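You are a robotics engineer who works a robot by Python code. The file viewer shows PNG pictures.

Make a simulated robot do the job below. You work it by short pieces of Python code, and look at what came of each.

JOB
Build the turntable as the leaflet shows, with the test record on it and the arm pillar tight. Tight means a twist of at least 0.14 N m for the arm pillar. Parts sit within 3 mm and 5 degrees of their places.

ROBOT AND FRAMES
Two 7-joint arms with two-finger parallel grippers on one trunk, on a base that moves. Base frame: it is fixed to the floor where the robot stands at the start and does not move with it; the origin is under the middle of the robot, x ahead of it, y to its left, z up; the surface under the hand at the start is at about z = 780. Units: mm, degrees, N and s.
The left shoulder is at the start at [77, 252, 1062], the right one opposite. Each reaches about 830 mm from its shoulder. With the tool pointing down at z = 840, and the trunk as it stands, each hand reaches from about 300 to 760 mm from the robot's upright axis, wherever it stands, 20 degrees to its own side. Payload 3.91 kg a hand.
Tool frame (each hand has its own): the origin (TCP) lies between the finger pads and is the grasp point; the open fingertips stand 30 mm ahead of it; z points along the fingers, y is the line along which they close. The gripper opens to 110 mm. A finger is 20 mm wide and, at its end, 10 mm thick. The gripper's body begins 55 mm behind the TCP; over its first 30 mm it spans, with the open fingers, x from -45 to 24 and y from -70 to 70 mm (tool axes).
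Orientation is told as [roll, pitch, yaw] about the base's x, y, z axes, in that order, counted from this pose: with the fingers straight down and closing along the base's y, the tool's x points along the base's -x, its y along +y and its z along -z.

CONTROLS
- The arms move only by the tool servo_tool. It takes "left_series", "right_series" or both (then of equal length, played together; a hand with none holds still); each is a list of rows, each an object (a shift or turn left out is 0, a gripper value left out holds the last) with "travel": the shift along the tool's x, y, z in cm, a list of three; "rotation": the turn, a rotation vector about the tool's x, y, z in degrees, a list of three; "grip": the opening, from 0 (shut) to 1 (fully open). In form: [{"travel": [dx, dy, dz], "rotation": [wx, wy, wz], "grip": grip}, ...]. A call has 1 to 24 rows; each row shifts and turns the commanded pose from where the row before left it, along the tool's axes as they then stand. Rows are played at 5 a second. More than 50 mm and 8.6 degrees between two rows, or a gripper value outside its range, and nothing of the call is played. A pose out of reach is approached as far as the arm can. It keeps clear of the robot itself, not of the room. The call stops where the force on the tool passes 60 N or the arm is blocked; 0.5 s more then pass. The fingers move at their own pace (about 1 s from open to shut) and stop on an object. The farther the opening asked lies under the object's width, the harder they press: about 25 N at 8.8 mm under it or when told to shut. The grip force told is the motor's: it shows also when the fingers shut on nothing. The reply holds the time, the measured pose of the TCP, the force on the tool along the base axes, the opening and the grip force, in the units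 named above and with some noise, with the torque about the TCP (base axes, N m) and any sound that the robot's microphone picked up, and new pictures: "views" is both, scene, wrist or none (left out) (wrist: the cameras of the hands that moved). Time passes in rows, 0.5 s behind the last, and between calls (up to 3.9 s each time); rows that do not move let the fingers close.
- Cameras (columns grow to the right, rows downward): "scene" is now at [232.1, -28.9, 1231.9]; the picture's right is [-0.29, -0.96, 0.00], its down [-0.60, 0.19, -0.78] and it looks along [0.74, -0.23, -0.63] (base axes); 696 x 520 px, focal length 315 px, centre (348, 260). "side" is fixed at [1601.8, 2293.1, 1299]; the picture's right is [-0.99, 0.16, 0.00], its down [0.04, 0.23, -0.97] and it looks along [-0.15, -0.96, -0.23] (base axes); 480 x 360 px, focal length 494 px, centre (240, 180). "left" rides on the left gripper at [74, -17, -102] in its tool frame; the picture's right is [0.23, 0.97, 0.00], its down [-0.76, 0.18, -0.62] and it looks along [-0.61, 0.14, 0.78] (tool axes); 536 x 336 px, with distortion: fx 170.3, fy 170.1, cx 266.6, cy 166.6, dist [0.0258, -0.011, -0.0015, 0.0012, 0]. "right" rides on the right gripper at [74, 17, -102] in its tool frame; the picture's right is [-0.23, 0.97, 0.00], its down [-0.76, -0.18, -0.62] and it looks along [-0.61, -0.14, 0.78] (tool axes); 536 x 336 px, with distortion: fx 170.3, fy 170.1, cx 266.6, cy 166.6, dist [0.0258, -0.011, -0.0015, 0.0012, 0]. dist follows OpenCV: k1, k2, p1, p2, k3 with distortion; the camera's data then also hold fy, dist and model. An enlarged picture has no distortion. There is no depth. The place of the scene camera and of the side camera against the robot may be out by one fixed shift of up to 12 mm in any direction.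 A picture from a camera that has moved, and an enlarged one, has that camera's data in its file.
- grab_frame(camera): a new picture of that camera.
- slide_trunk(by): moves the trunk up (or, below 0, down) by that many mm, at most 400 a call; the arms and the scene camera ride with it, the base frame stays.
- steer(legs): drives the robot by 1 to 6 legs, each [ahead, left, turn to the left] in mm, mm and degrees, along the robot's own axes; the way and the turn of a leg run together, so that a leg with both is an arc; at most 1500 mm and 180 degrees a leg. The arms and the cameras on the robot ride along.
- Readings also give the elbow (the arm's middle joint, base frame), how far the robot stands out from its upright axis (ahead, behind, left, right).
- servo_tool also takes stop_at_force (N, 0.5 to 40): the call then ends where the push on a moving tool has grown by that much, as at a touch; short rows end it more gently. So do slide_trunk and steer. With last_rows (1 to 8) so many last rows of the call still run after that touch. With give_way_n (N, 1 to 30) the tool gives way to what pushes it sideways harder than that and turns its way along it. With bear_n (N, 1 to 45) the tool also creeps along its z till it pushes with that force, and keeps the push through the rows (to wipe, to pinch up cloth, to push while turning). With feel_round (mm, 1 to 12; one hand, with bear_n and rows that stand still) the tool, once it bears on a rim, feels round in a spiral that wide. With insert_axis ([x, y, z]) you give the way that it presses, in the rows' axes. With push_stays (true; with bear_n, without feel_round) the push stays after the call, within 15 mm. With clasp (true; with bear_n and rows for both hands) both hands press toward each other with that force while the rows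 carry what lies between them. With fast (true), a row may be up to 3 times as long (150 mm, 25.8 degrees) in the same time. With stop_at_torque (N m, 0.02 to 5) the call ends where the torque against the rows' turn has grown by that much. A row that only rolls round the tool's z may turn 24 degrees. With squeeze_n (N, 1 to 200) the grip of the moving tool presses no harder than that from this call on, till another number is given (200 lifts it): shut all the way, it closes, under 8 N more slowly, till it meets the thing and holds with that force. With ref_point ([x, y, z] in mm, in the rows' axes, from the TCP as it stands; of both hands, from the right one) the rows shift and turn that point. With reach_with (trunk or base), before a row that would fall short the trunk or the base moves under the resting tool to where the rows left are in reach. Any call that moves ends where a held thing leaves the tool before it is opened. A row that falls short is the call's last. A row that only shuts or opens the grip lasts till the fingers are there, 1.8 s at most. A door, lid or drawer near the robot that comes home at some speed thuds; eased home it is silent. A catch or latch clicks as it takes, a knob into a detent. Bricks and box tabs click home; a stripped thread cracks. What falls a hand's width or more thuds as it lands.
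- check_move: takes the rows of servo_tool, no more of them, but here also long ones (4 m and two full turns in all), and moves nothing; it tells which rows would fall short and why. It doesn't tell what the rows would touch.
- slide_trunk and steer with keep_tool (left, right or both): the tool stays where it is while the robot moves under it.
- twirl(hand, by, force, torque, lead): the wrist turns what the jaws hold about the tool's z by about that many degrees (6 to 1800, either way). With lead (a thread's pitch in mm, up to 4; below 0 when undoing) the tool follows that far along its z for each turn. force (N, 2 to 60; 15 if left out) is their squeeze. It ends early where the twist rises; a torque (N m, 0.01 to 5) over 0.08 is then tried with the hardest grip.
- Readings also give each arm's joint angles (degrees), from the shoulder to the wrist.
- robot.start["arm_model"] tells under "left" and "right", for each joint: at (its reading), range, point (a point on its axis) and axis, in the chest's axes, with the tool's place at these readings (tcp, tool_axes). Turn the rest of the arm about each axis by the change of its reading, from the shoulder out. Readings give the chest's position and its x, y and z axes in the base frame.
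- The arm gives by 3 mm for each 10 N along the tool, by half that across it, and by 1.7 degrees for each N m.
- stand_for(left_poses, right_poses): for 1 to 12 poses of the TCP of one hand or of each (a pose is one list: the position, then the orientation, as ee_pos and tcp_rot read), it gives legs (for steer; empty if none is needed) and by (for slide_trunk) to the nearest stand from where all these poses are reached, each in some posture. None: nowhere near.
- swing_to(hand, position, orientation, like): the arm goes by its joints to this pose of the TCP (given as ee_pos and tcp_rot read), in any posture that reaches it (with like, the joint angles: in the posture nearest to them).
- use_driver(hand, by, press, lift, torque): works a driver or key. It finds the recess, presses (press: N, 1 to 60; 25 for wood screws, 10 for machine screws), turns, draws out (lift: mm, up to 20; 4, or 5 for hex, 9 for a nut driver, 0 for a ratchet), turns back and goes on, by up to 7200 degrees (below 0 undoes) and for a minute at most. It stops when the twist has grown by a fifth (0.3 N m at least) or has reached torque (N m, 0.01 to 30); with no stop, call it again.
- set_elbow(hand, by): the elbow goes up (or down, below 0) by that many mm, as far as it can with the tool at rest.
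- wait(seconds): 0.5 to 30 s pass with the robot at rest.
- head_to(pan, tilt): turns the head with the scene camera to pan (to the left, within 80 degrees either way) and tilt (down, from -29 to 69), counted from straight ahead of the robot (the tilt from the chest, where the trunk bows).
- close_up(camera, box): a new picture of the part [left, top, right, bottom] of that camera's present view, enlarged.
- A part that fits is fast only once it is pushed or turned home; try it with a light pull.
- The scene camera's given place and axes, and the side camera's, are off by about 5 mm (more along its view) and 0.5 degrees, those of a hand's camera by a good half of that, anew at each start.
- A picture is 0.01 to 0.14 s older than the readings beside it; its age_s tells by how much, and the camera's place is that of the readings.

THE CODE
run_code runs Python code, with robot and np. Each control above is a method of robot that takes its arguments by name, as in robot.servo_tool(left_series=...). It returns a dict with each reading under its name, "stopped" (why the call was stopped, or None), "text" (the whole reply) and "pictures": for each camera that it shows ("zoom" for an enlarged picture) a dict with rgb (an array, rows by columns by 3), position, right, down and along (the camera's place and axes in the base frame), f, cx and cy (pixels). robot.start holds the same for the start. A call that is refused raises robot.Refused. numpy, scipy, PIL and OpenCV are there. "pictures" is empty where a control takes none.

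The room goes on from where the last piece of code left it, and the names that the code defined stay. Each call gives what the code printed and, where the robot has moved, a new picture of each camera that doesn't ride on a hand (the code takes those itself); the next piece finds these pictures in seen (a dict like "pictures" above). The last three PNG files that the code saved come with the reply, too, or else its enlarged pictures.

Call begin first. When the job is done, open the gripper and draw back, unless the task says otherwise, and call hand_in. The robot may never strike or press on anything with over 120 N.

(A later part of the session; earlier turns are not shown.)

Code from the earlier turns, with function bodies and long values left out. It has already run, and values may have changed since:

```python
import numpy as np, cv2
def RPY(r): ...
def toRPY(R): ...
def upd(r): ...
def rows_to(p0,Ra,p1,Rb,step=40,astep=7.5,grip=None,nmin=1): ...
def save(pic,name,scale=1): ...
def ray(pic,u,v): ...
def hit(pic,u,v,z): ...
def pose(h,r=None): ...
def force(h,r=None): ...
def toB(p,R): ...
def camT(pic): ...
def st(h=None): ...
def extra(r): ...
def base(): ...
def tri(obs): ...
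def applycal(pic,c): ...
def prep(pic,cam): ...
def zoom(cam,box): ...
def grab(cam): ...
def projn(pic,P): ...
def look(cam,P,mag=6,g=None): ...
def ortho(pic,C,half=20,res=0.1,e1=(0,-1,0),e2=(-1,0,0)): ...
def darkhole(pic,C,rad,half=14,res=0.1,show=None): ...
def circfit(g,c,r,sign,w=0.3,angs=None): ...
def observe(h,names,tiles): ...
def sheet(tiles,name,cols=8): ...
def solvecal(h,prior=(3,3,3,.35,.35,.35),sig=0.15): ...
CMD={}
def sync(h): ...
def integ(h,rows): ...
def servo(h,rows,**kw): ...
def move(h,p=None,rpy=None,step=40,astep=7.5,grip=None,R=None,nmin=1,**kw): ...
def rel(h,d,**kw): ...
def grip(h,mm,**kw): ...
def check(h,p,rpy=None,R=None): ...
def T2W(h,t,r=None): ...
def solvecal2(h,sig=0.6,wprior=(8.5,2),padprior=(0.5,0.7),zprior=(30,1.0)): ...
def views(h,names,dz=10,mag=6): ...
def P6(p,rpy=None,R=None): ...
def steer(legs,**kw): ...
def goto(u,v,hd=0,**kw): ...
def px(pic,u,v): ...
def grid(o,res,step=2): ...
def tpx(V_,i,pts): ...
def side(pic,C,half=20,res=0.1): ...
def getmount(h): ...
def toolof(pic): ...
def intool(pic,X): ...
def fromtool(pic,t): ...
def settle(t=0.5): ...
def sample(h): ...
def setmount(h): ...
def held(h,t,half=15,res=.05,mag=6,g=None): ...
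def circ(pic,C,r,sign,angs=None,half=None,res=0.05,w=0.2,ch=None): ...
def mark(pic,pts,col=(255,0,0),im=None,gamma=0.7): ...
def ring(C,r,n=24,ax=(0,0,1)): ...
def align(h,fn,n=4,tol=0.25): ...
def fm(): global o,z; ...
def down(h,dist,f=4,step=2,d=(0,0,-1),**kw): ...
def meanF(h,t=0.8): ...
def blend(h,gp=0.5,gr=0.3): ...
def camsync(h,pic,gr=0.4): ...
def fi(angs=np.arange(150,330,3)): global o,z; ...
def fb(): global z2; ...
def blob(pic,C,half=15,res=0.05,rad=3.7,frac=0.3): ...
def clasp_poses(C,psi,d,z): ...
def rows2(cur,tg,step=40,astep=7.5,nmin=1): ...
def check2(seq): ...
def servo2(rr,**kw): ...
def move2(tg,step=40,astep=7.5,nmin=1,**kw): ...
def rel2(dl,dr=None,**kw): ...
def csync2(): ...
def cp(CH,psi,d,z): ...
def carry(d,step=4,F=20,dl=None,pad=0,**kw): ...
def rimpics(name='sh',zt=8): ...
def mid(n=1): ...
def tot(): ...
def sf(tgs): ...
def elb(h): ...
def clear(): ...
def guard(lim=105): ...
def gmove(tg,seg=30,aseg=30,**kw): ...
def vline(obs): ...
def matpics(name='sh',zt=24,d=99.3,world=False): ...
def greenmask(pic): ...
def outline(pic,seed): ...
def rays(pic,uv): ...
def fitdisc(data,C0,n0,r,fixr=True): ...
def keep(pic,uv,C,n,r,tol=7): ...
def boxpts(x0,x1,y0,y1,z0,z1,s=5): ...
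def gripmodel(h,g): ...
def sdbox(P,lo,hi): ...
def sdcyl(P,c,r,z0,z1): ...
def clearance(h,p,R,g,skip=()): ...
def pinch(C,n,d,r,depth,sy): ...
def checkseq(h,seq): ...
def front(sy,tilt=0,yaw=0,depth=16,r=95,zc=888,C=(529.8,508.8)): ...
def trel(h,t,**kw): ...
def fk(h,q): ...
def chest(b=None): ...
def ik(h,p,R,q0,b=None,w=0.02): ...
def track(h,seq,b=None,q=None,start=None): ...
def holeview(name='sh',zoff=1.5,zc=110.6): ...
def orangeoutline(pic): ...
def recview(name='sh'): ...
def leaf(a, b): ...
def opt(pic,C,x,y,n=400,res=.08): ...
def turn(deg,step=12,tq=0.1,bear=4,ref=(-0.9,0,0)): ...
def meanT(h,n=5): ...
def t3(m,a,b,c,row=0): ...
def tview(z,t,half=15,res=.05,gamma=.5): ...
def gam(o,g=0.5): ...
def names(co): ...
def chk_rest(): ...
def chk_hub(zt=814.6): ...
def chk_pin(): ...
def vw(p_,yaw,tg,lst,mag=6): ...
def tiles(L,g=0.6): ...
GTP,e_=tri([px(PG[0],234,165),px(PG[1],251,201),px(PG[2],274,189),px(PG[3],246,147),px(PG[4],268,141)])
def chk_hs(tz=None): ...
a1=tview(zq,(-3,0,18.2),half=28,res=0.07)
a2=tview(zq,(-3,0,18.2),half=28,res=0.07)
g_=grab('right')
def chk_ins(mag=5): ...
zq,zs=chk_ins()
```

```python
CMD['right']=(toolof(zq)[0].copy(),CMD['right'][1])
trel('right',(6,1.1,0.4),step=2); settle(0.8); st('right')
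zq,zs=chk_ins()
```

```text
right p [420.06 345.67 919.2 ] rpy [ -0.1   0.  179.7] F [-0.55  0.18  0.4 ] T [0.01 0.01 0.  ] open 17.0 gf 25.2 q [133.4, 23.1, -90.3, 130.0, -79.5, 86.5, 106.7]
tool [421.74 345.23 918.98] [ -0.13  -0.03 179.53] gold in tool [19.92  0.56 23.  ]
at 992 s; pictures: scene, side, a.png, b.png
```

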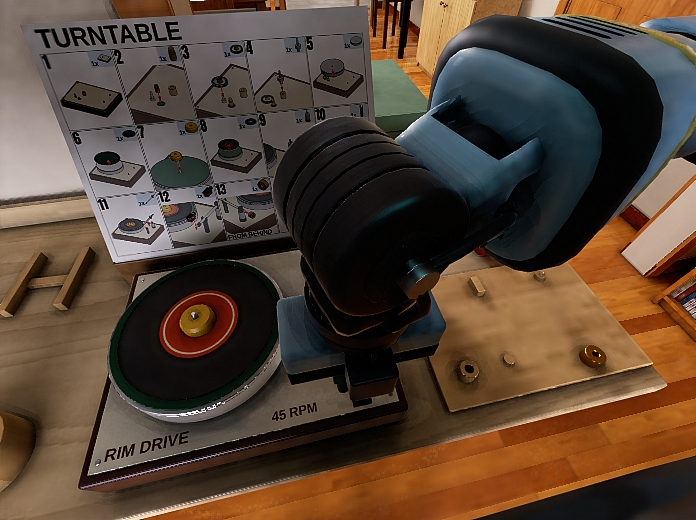

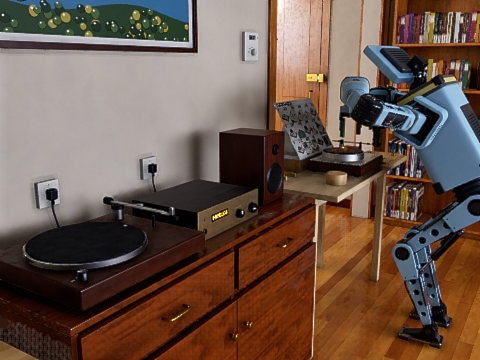

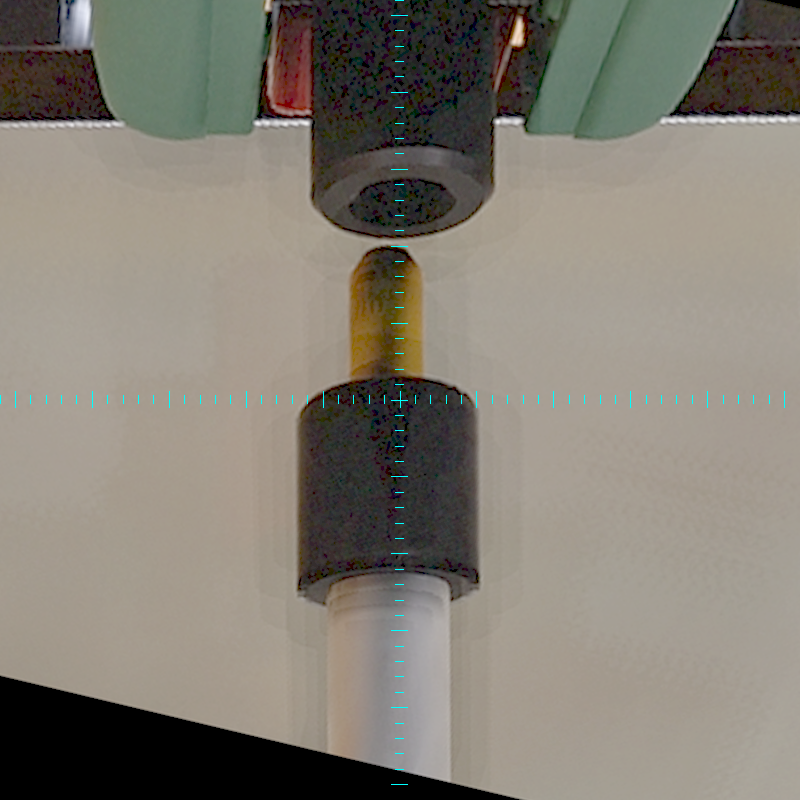

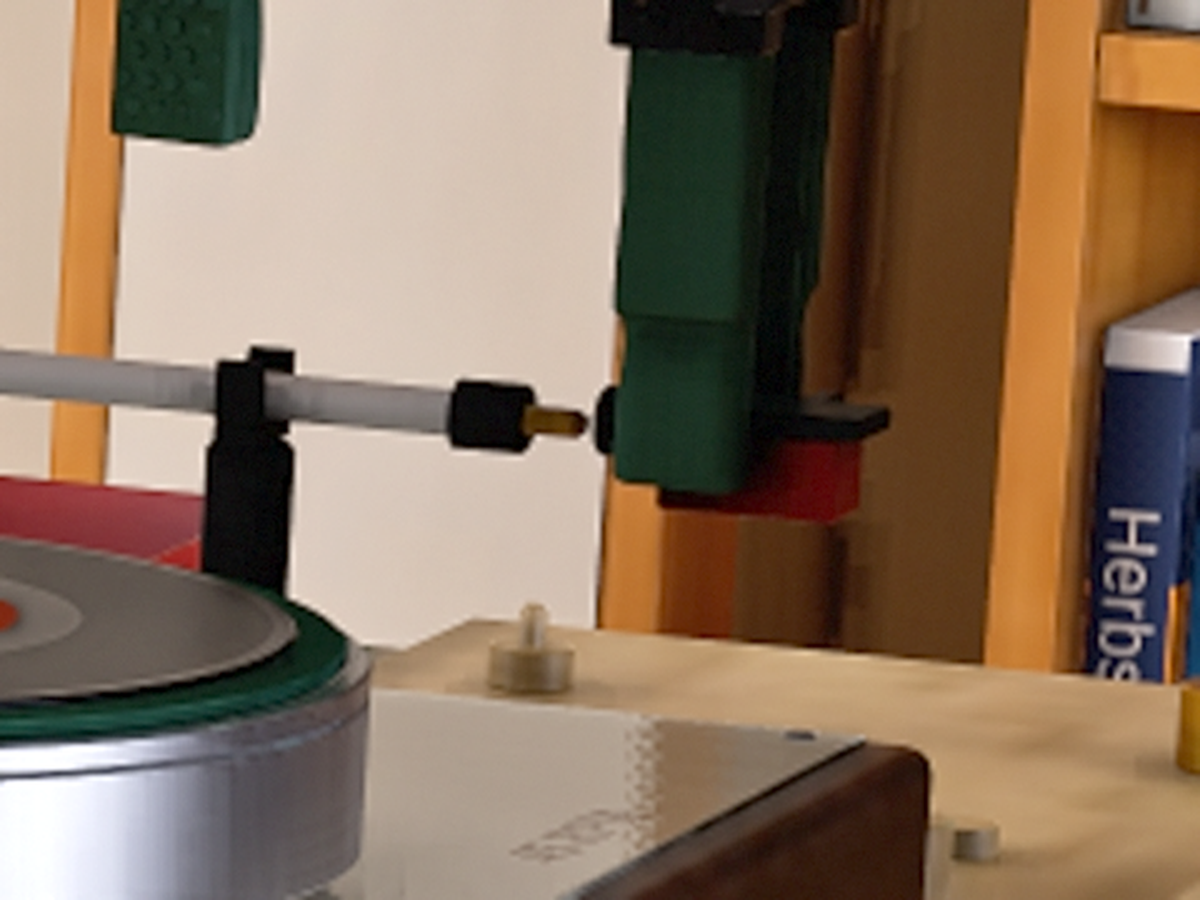

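```python
trel('right',(0.8,0.9,0.6),step=2); settle(0.8); st('right')
zq,zs=chk_ins()
```

```text
right p [419.8  343.99 919.6 ] rpy [ -0.1   0.  179.7] F [0.24 0.34 0.  ] T [-0.04 -0.02  0.  ] open 17.0 gf 25.1 q [133.4, 23.3, -90.2, 130.2, -79.5, 86.5, 106.7]
tool [419.65 345.29 919.39] [ -0.12   0.04 179.65] gold in tool [21.99  0.64 23.43]
at 994 s; pictures: scene, side, a.png, b.png
```

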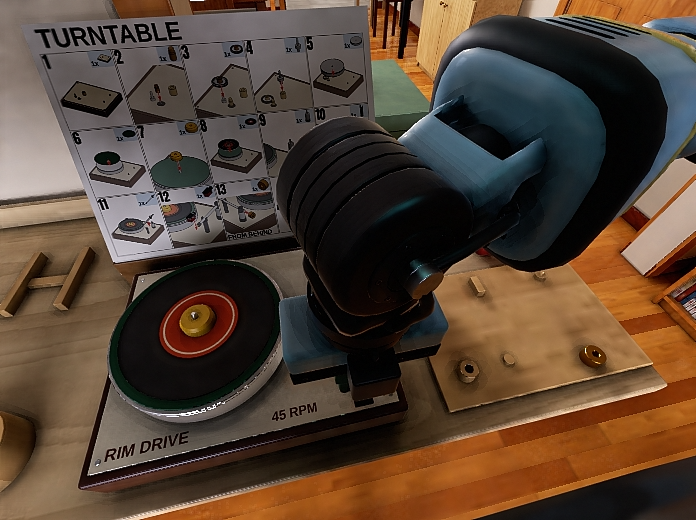

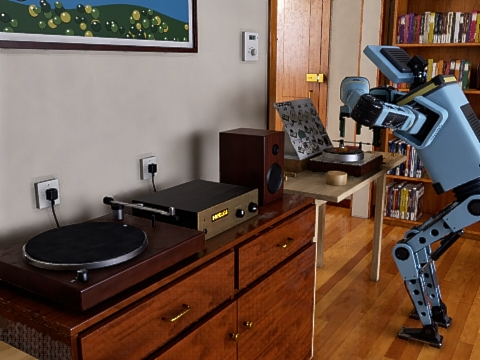

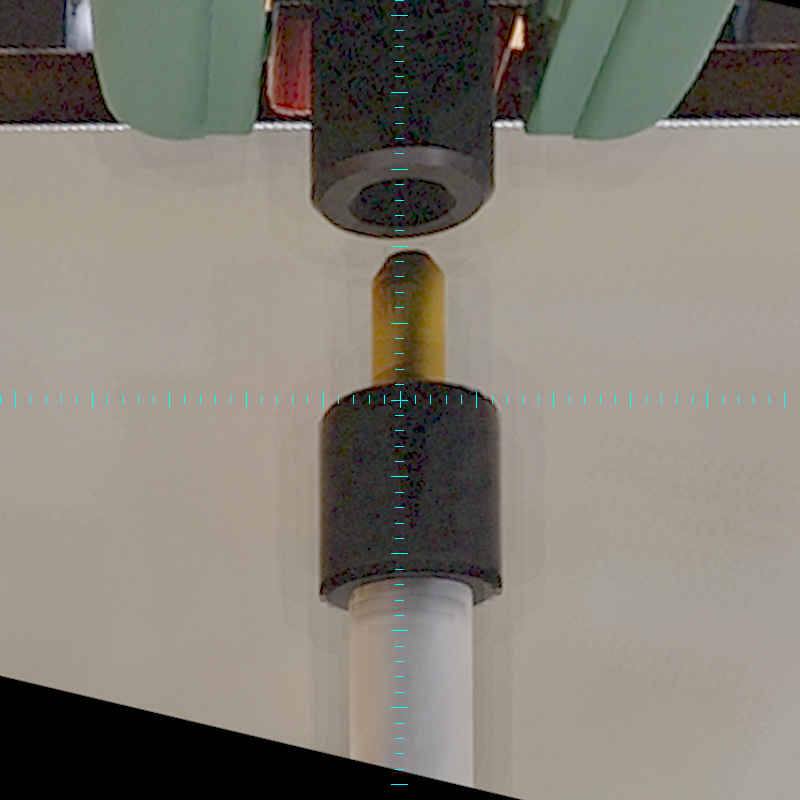

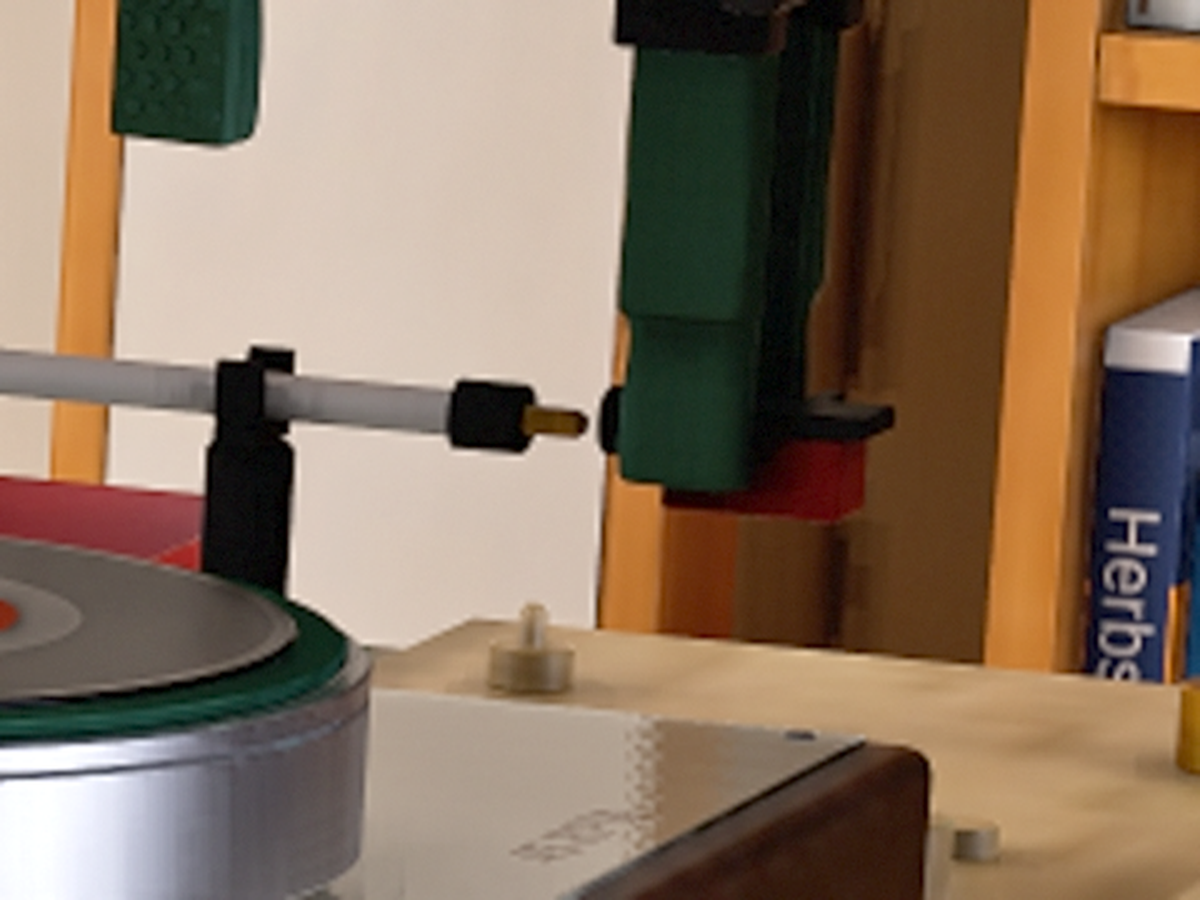

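```python
dx_=CMD['right'][1]@np.array([1,0,0.02])
r=down('right',17,f=5,step=1,d=dx_); settle(0.7); st('right')
zq,zs=chk_ins()
```

```text
>> stopped in row 8 (right hand): the force on the tool changed by as much as was asked; the commanded pose now lies on the row's line, as far along as the tool got
stopped: stopped in row 8 (right hand): the force on the tool changed by as much as was asked; the commanded pose now lies on the row's line, as far along as the tool got
right p [424.72 343.5  919.3 ] rpy [ -0.1  -0.1 179.7] F [-0.77  0.12  0.  ] T [-0.03  0.    0.01] open 17.0 gf 24.4 q [133.2, 23.4, -90.2, 129.4, -79.5, 86.7, 105.6]
STOPPED: stopped in row 8 (right hand): the force on the tool changed by as much as was asked; the commanded pose now lies on the row's line, as far along as the tool got
right p [424.7  344.14 919.4 ] rpy [  0.2   0.1 179.3] F [-3.64 -0.38  0.4 ] T [-0.02  0.08 -0.01] open 17.0 gf 25.3 q [133.3, 23.2, -90.3, 129.4, -79.7, 86.8, 106.4]
tool [424.64 346.14 918.55] [  0.09   0.09 179.1 ] gold in tool [16.99  1.27 22.61]
at 996 s; pictures: scene, side, a.png, b.png
```

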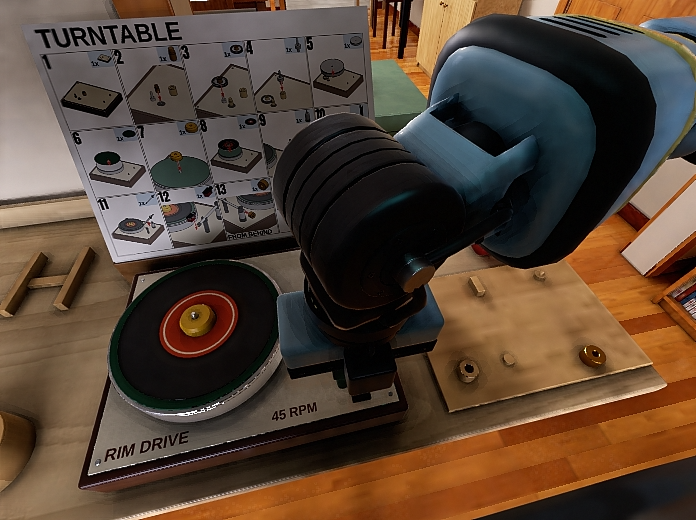

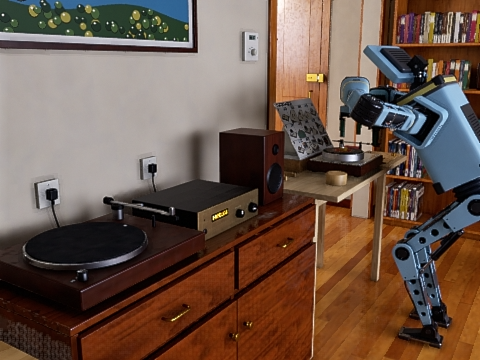

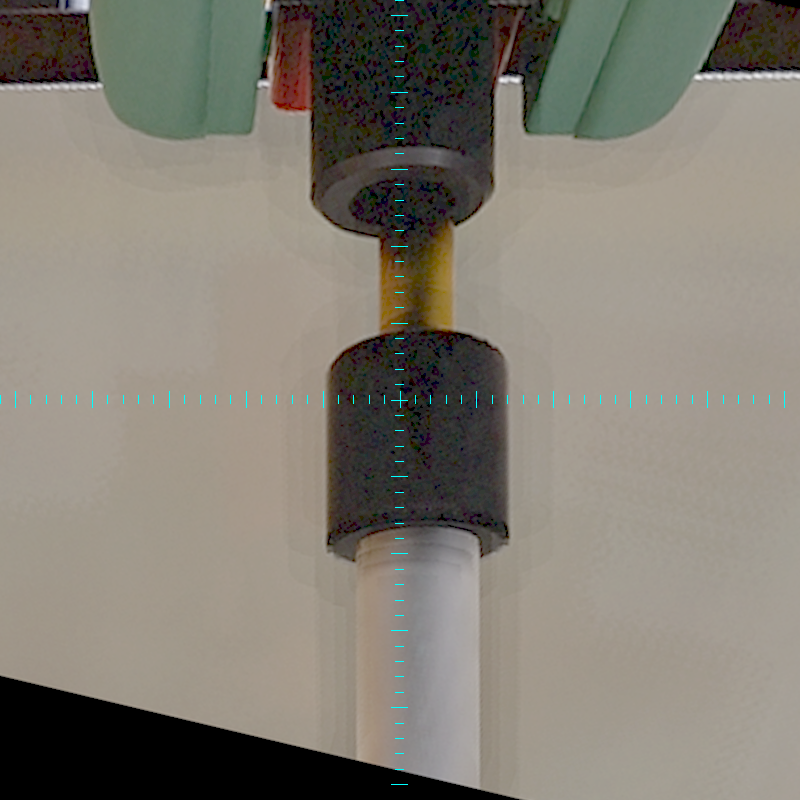

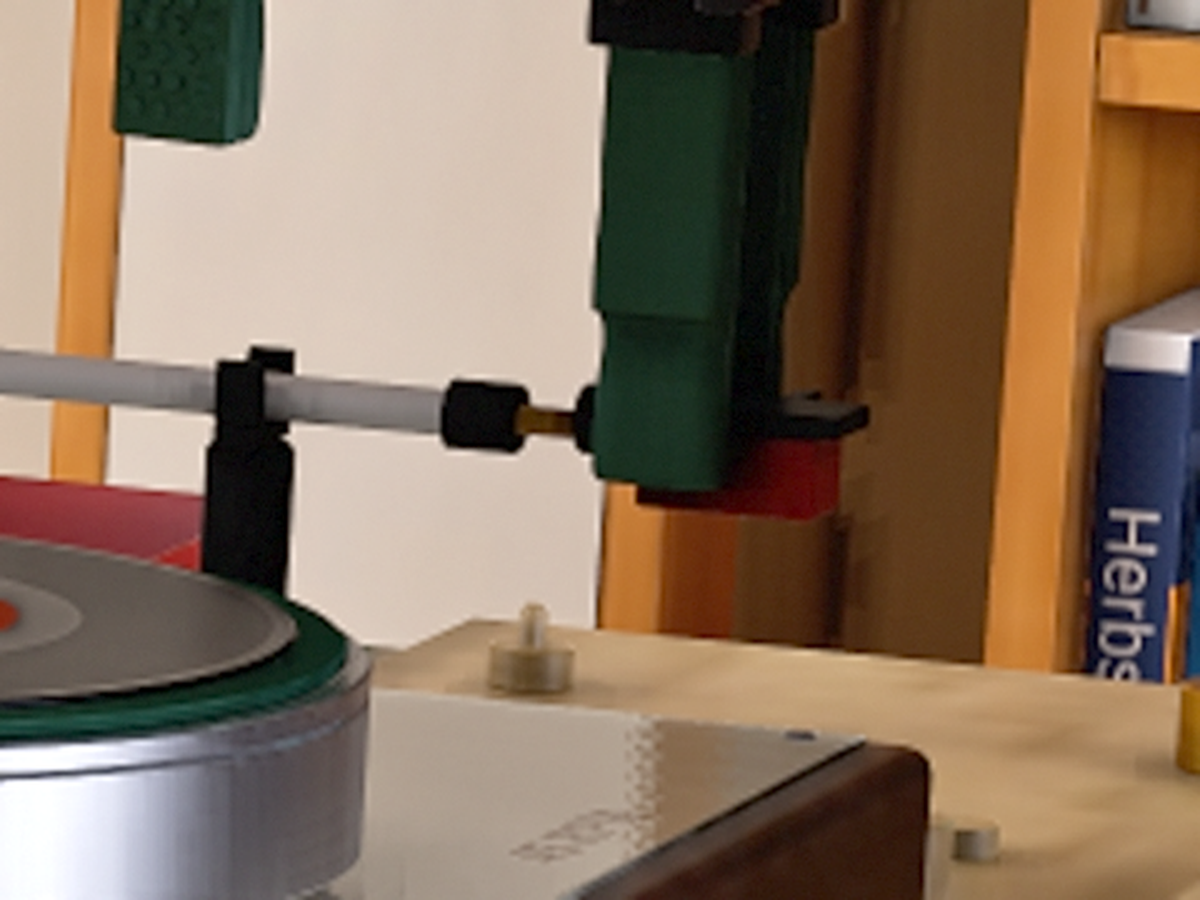

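```python
trel('right',(-2.5,-0.5,0.7),step=2); settle(0.8); st('right')
def chk_ins2():
    g_=grab('right'); pT,RT=toolof(g_); print('tool',pT,toRPY(RT))
    zq=look('right',fromtool(g_,(25,0,23.8)),mag=6,g=g_)
    a_=tview(zq,(25,0,23.8),half=16,res=0.04,gamma=0.4)
    zs=look('side',GTP,mag=20); b_=cv2.resize(gam(zs['rgb'],0.6),(1066,800),interpolation=cv2.INTER_CUBIC)[:,133:933]
    sheet([a_,b_],'a',2)
    return zq,zs
zq,zs=chk_ins2()
```

```text
right p [422.31 345.51 918.8 ] rpy [  0.    0.1 179.2] F [ 0.18  0.55 -0.7 ] T [ 0.02  0.01 -0.04] open 17.0 gf 25.3 q [133.4, 23.1, -90.3, 129.7, -79.8, 86.7, 106.8]
tool [424.67 344.82 919.61] [  0.04   0.3  179.16]
at 998 s; pictures: scene, side, a.png
```

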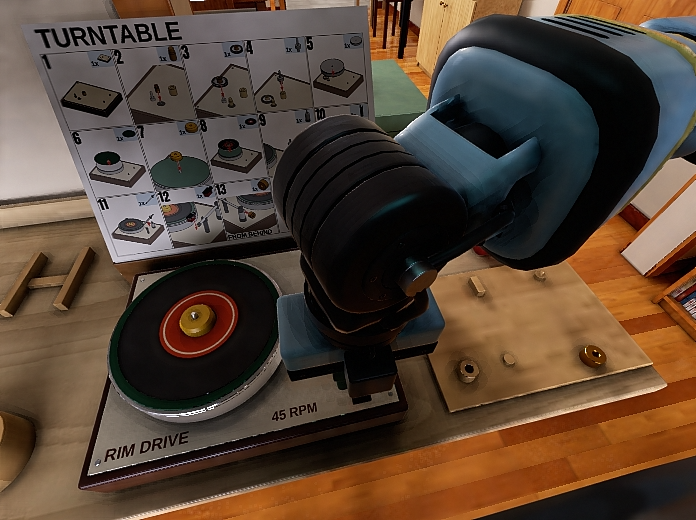

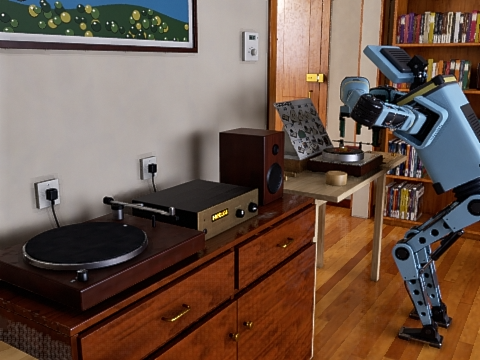

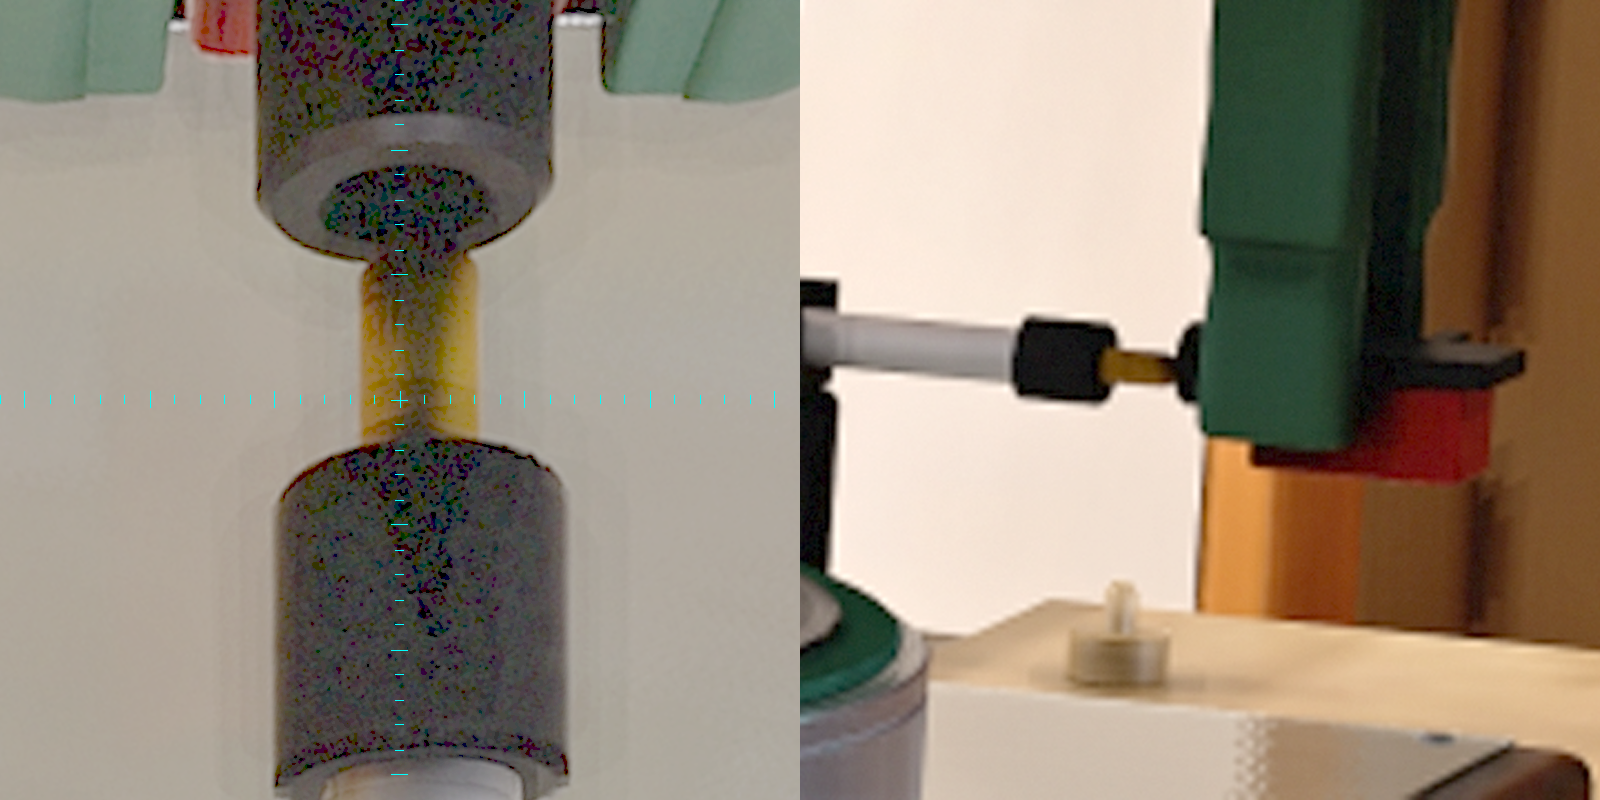

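```python
trel('right',(-0.3,-0.6,1.2),step=2); settle(0.8); st('right')
zq,zs=chk_ins2()
```

```text
right p [423.07 345.25 918.8 ] rpy [  0.    0.1 179.2] F [-0.14  0.01  0.6 ] T [ 0.01  0.02 -0.01] open 17.0 gf 24.9 q [133.3, 23.1, -90.4, 129.8, -80.0, 86.7, 106.8]
tool [424.27 345.47 918.2 ] [ -0.05   0.25 179.18]
at 999 s; pictures: scene, side, a.png
```

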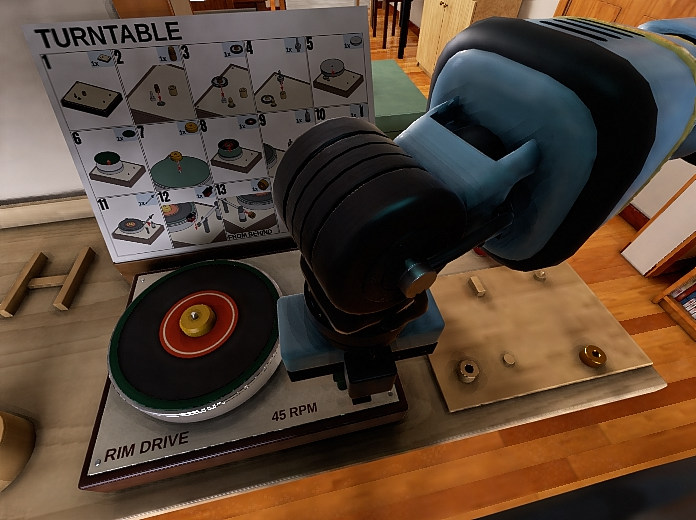

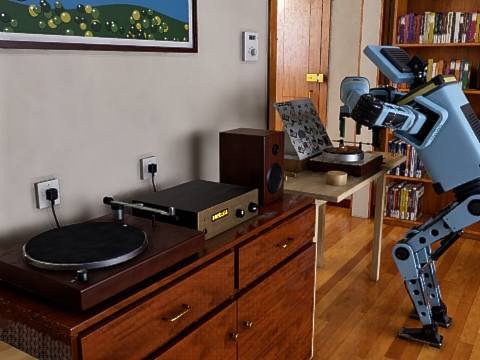

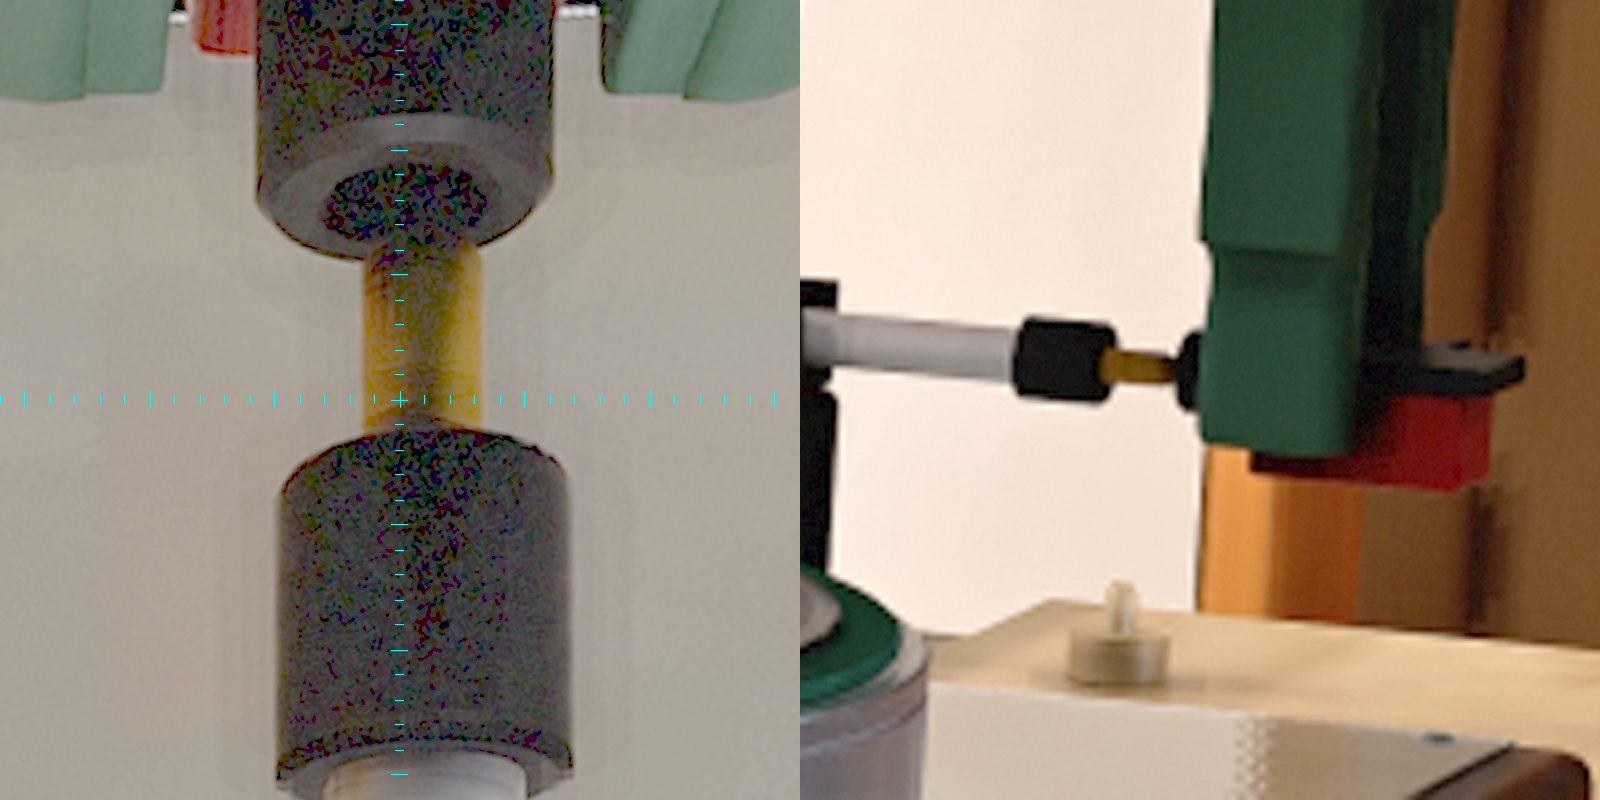

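```python
trel('right',(0,-0.6,0),step=2); settle(0.8); st('right')
zq,zs=chk_ins2()
```

```text
right p [422.01 345.25 918.1 ] rpy [  0.    0.1 179.2] F [0.29 1.04 0.2 ] T [-0.01 -0.05 -0.04] open 17.0 gf 24.7 q [133.2, 23.0, -90.5, 129.9, -80.1, 86.6, 107.1]
tool [422.17 345.26 917.1 ] [  0.     0.23 179.22]
at 1000 s; pictures: scene, side, a.png
```

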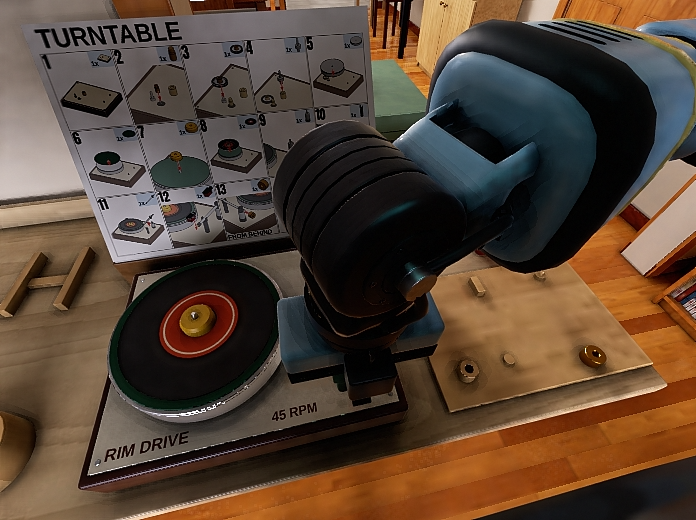

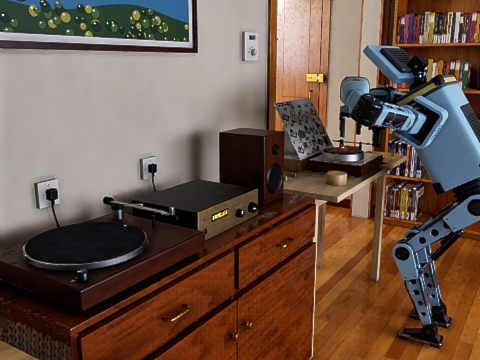

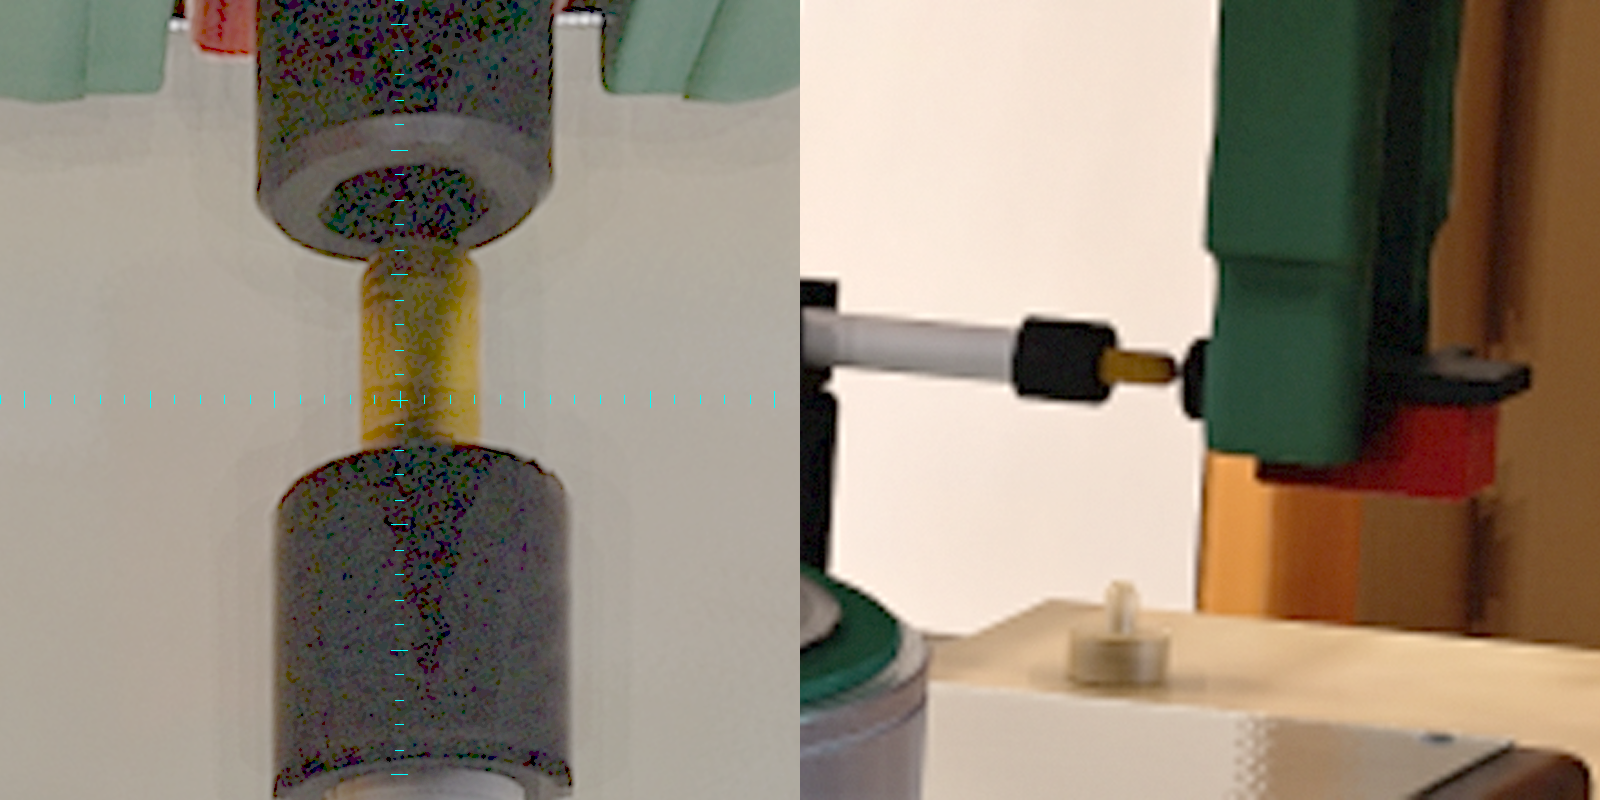

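```python
def subedge(prof,lo,hi,sign):
    d=np.gradient(cv2.GaussianBlur(prof.astype(np.float32)[None],(0,0),2)[0])*sign
    i=lo+int(np.argmax(d[lo:hi])); w=np.clip(d[i-5:i+6]-0.5*d[i],0,None); return float((np.arange(i-5,i+6)*w).sum()/w.sum())
def meas_hs(show=True):
    g_=grab('right')
    zq=look('right',fromtool(g_,(25,0,23.8)),mag=6,g=g_); p_,R_=toolof(zq)
    o_=ortho(zq,fromtool(zq,(25,0,23.8)),16,0.04,e1=-R_[:,1],e2=R_[:,0]).astype(float)
    gr=o_.mean(2)
    # socket edges
    pr=gr[120:170].mean(0); sl,sr=subedge(pr,220,300,-1),subedge(pr,510,590,1)
    # arm collar: dark rows
    col=gr[:,320:350].mean(1); top=subedge(col,300,700,-1)
    pr=gr[int(top)+60:min(int(top)+160,799)].mean(0); cl,cr=subedge(pr,200,360,-1),subedge(pr,470,640,1)
    ey=-((cl+cr)/2-(sl+sr)/2)*0.04
    gap=(top+22-205)*0.04-10.2
    zs=look('side',GTP,mag=20); b_=cv2.resize(gam(zs['rgb'],0.6),(1066,800),interpolation=cv2.INTER_CUBIC)[:,133:933]
    b=b_.astype(float); red=((b[...,0]-b[...,1]*1.0-b[...,2]>30)&(b[...,1]<45)).astype(np.uint8); red[:370]=0; red[560:]=0; red[:,:350]=0
    n,lab,stt,cen=cv2.connectedComponentsWithStats(red); k=1+np.argmax(stt[1:,4]); xr=stt[k,0]+stt[k,2]
    xs=xr-90; yb=subedge(b[:,xs-25:xs+25,1].mean(1),440,540,1)
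    if show: sheet([grid(gam(o_,0.5),0.04,1),b_],'a',2)
    return ey,gap,xr,yb,yb-0.08*(xr-690)
print(meas_hs())
```

```text
(-0.6732230182889908, 0.7890429327046498, np.int32(698), 495.7298144486526, np.float64(495.0898144486526))
at 1000 s; pictures: a.png
```

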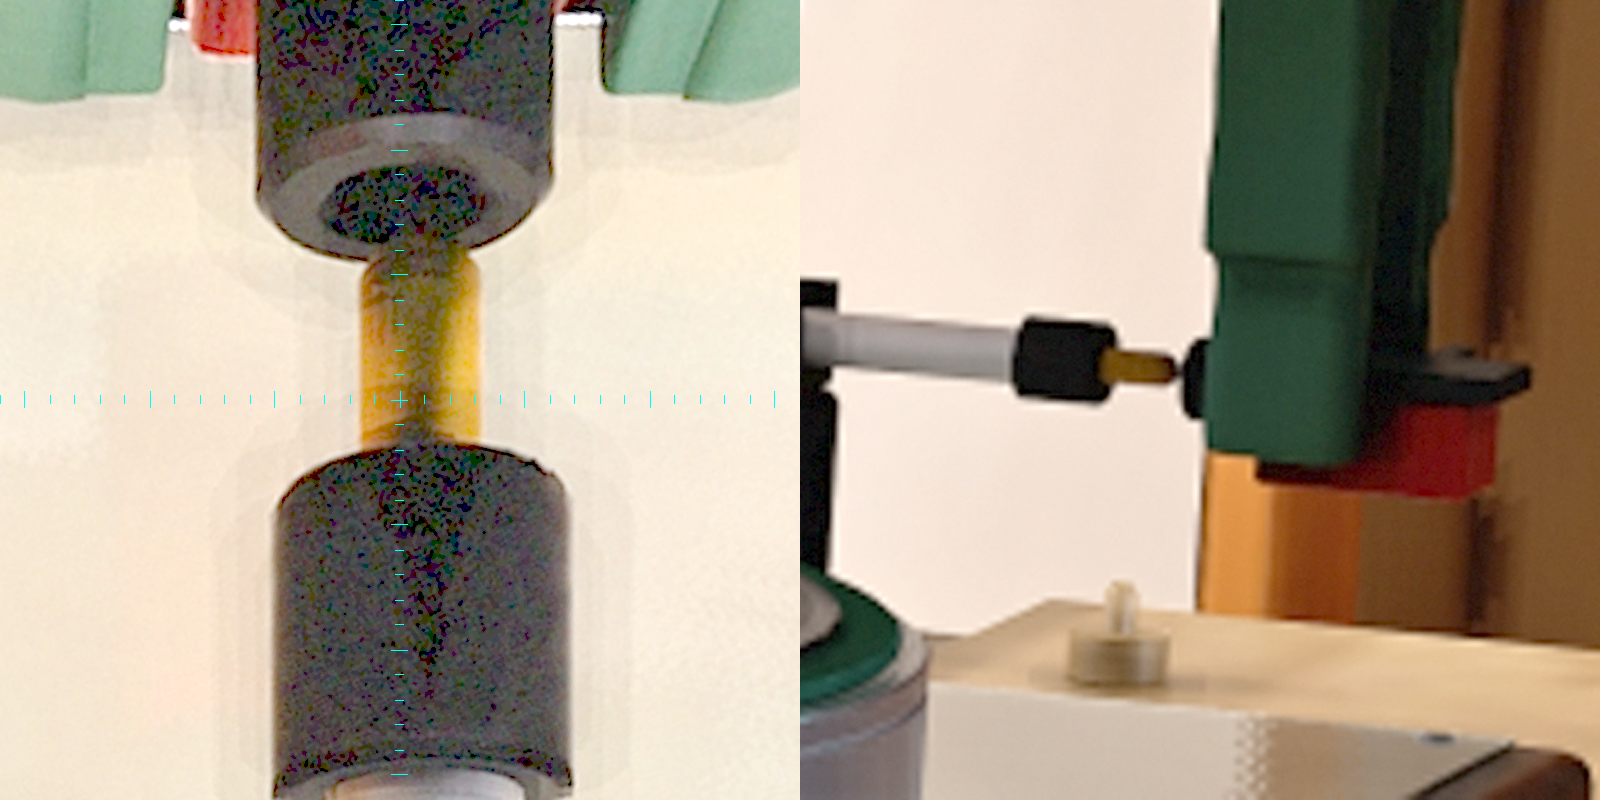

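```python
def err_hs(show=False):
    ey,gap,xr,yb,ybn=meas_hs(show); ez=(487.2-ybn)/6.8
    print('ey %.2f ez %.2f gap %.2f'%(ey,ez,gap)); return ey,ez,gap
ey,ez,gap=err_hs()
for it in range(6):
    k_=1.0 if it==0 else 0.7
    trel('right',(-6+(gap-1.2)*0.7,ey*k_,ez*k_),step=3)
    trel('right',(6,0,0),step=1.5,stop_at_force=3); settle(0.6)
    ey,ez,gap=err_hs(True)
    if abs(ey)<0.35 and abs(ez)<0.35: break
st('right')
```

```text
ey -0.67 ez -1.15 gap 0.79
ey 0.62 ez -0.82 gap 1.46
ey -0.67 ez 0.49 gap 1.06
ey 0.27 ez -0.23 gap 0.49
right p [423.41 346.07 917.8 ] rpy [  0.    0.1 179.2] F [-0.73 -0.37 -0.3 ] T [-0.    0.04  0.01] open 17.0 gf 24.9 q [133.0, 22.9, -90.2, 129.7, -80.1, 86.9, 107.1]
at 1009 s; pictures: scene, side, a.png
```

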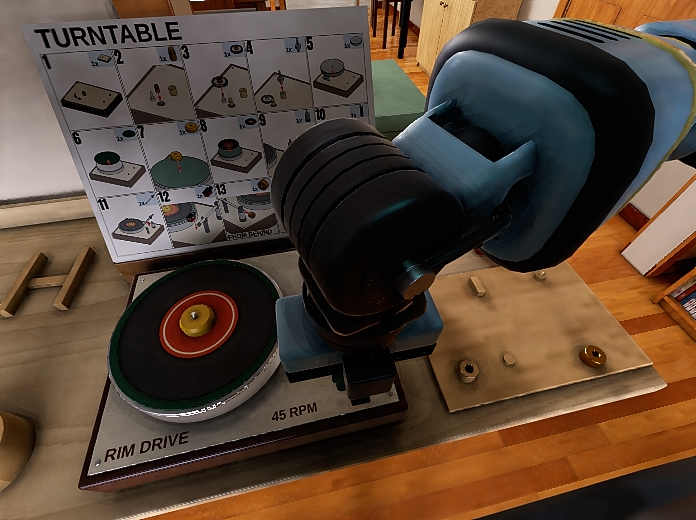

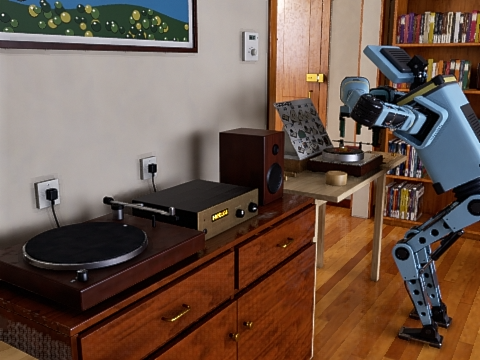

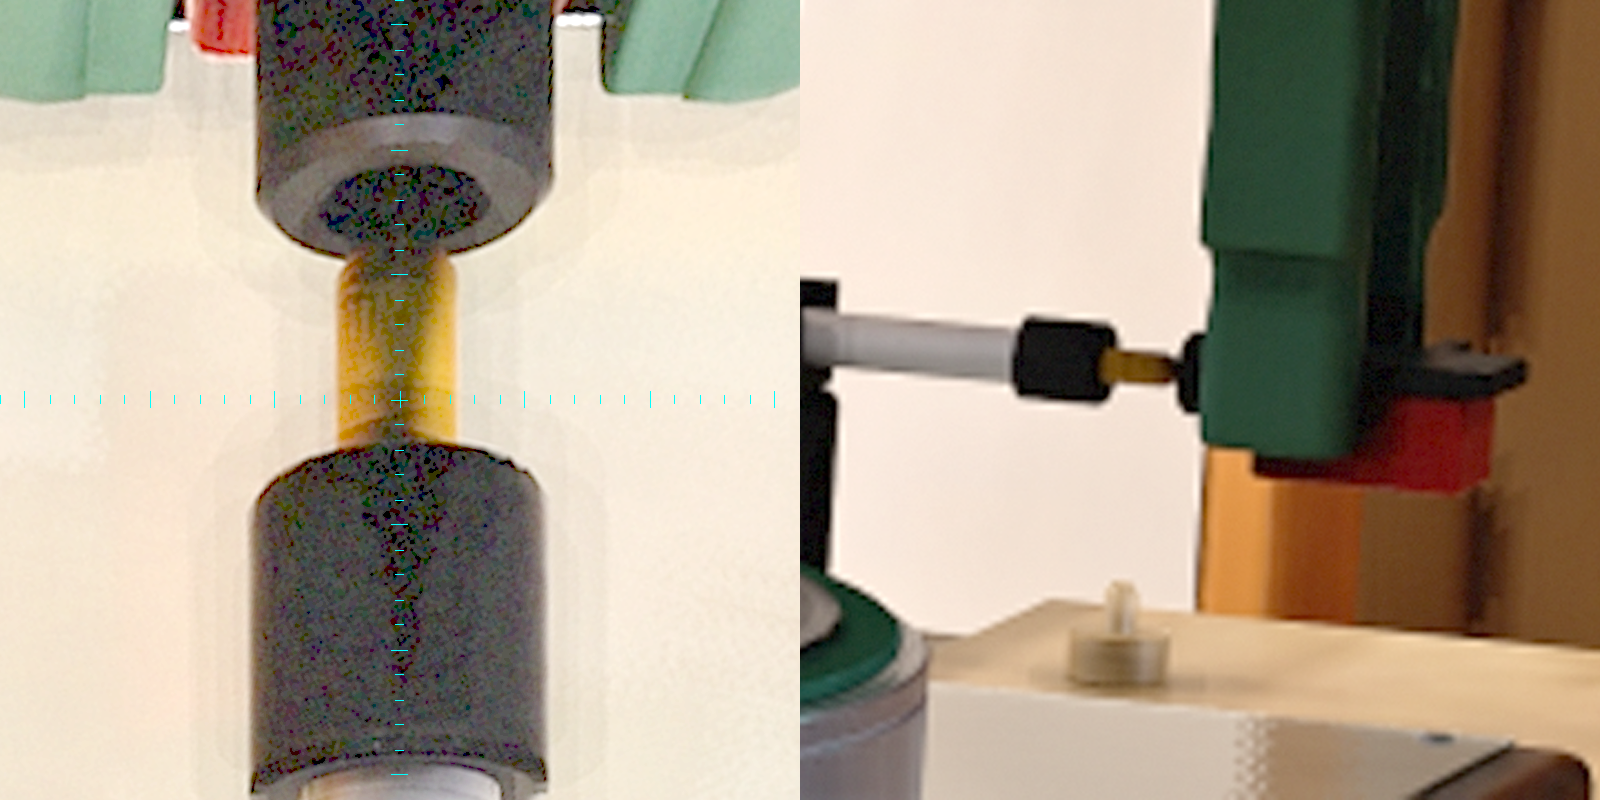

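```python
dx_=CMD['right'][1]@np.array([1,0,0])
r=down('right',15,f=5,step=1,d=dx_); settle(0.7); st('right')
zq,zs=chk_ins2()
```

```text
>> stopped in row 12 (right hand): the force on the tool changed by as much as was asked; the commanded pose now lies on the row's line, as far along as the tool got
stopped: stopped in row 12 (right hand): the force on the tool changed by as much as was asked; the commanded pose now lies on the row's line, as far along as the tool got
right p [429.32 347.36 919.3 ] rpy [  0.    0.  179.3] F [-0.16 -0.27 -0.2 ] T [ 0.03 -0.02 -0.01] open 17.0 gf 24.8 q [132.7, 23.1, -90.1, 128.5, -80.0, 87.2, 105.5]
STOPPED: stopped in row 12 (right hand): the force on the tool changed by as much as was asked; the commanded pose now lies on the row's line, as far along as the tool got
right p [429.32 347.36 919.3 ] rpy [  0.    0.  179.3] F [ 0.33 -0.38 -1.  ] T [-0.02  0.04  0.02] open 17.0 gf 25.4 q [132.8, 23.1, -90.1, 128.5, -79.9, 87.2, 105.5]
tool [430.36 346.07 919.17] [  0.17  -0.02 179.26]
at 1012 s; pictures: scene, side, a.png
```

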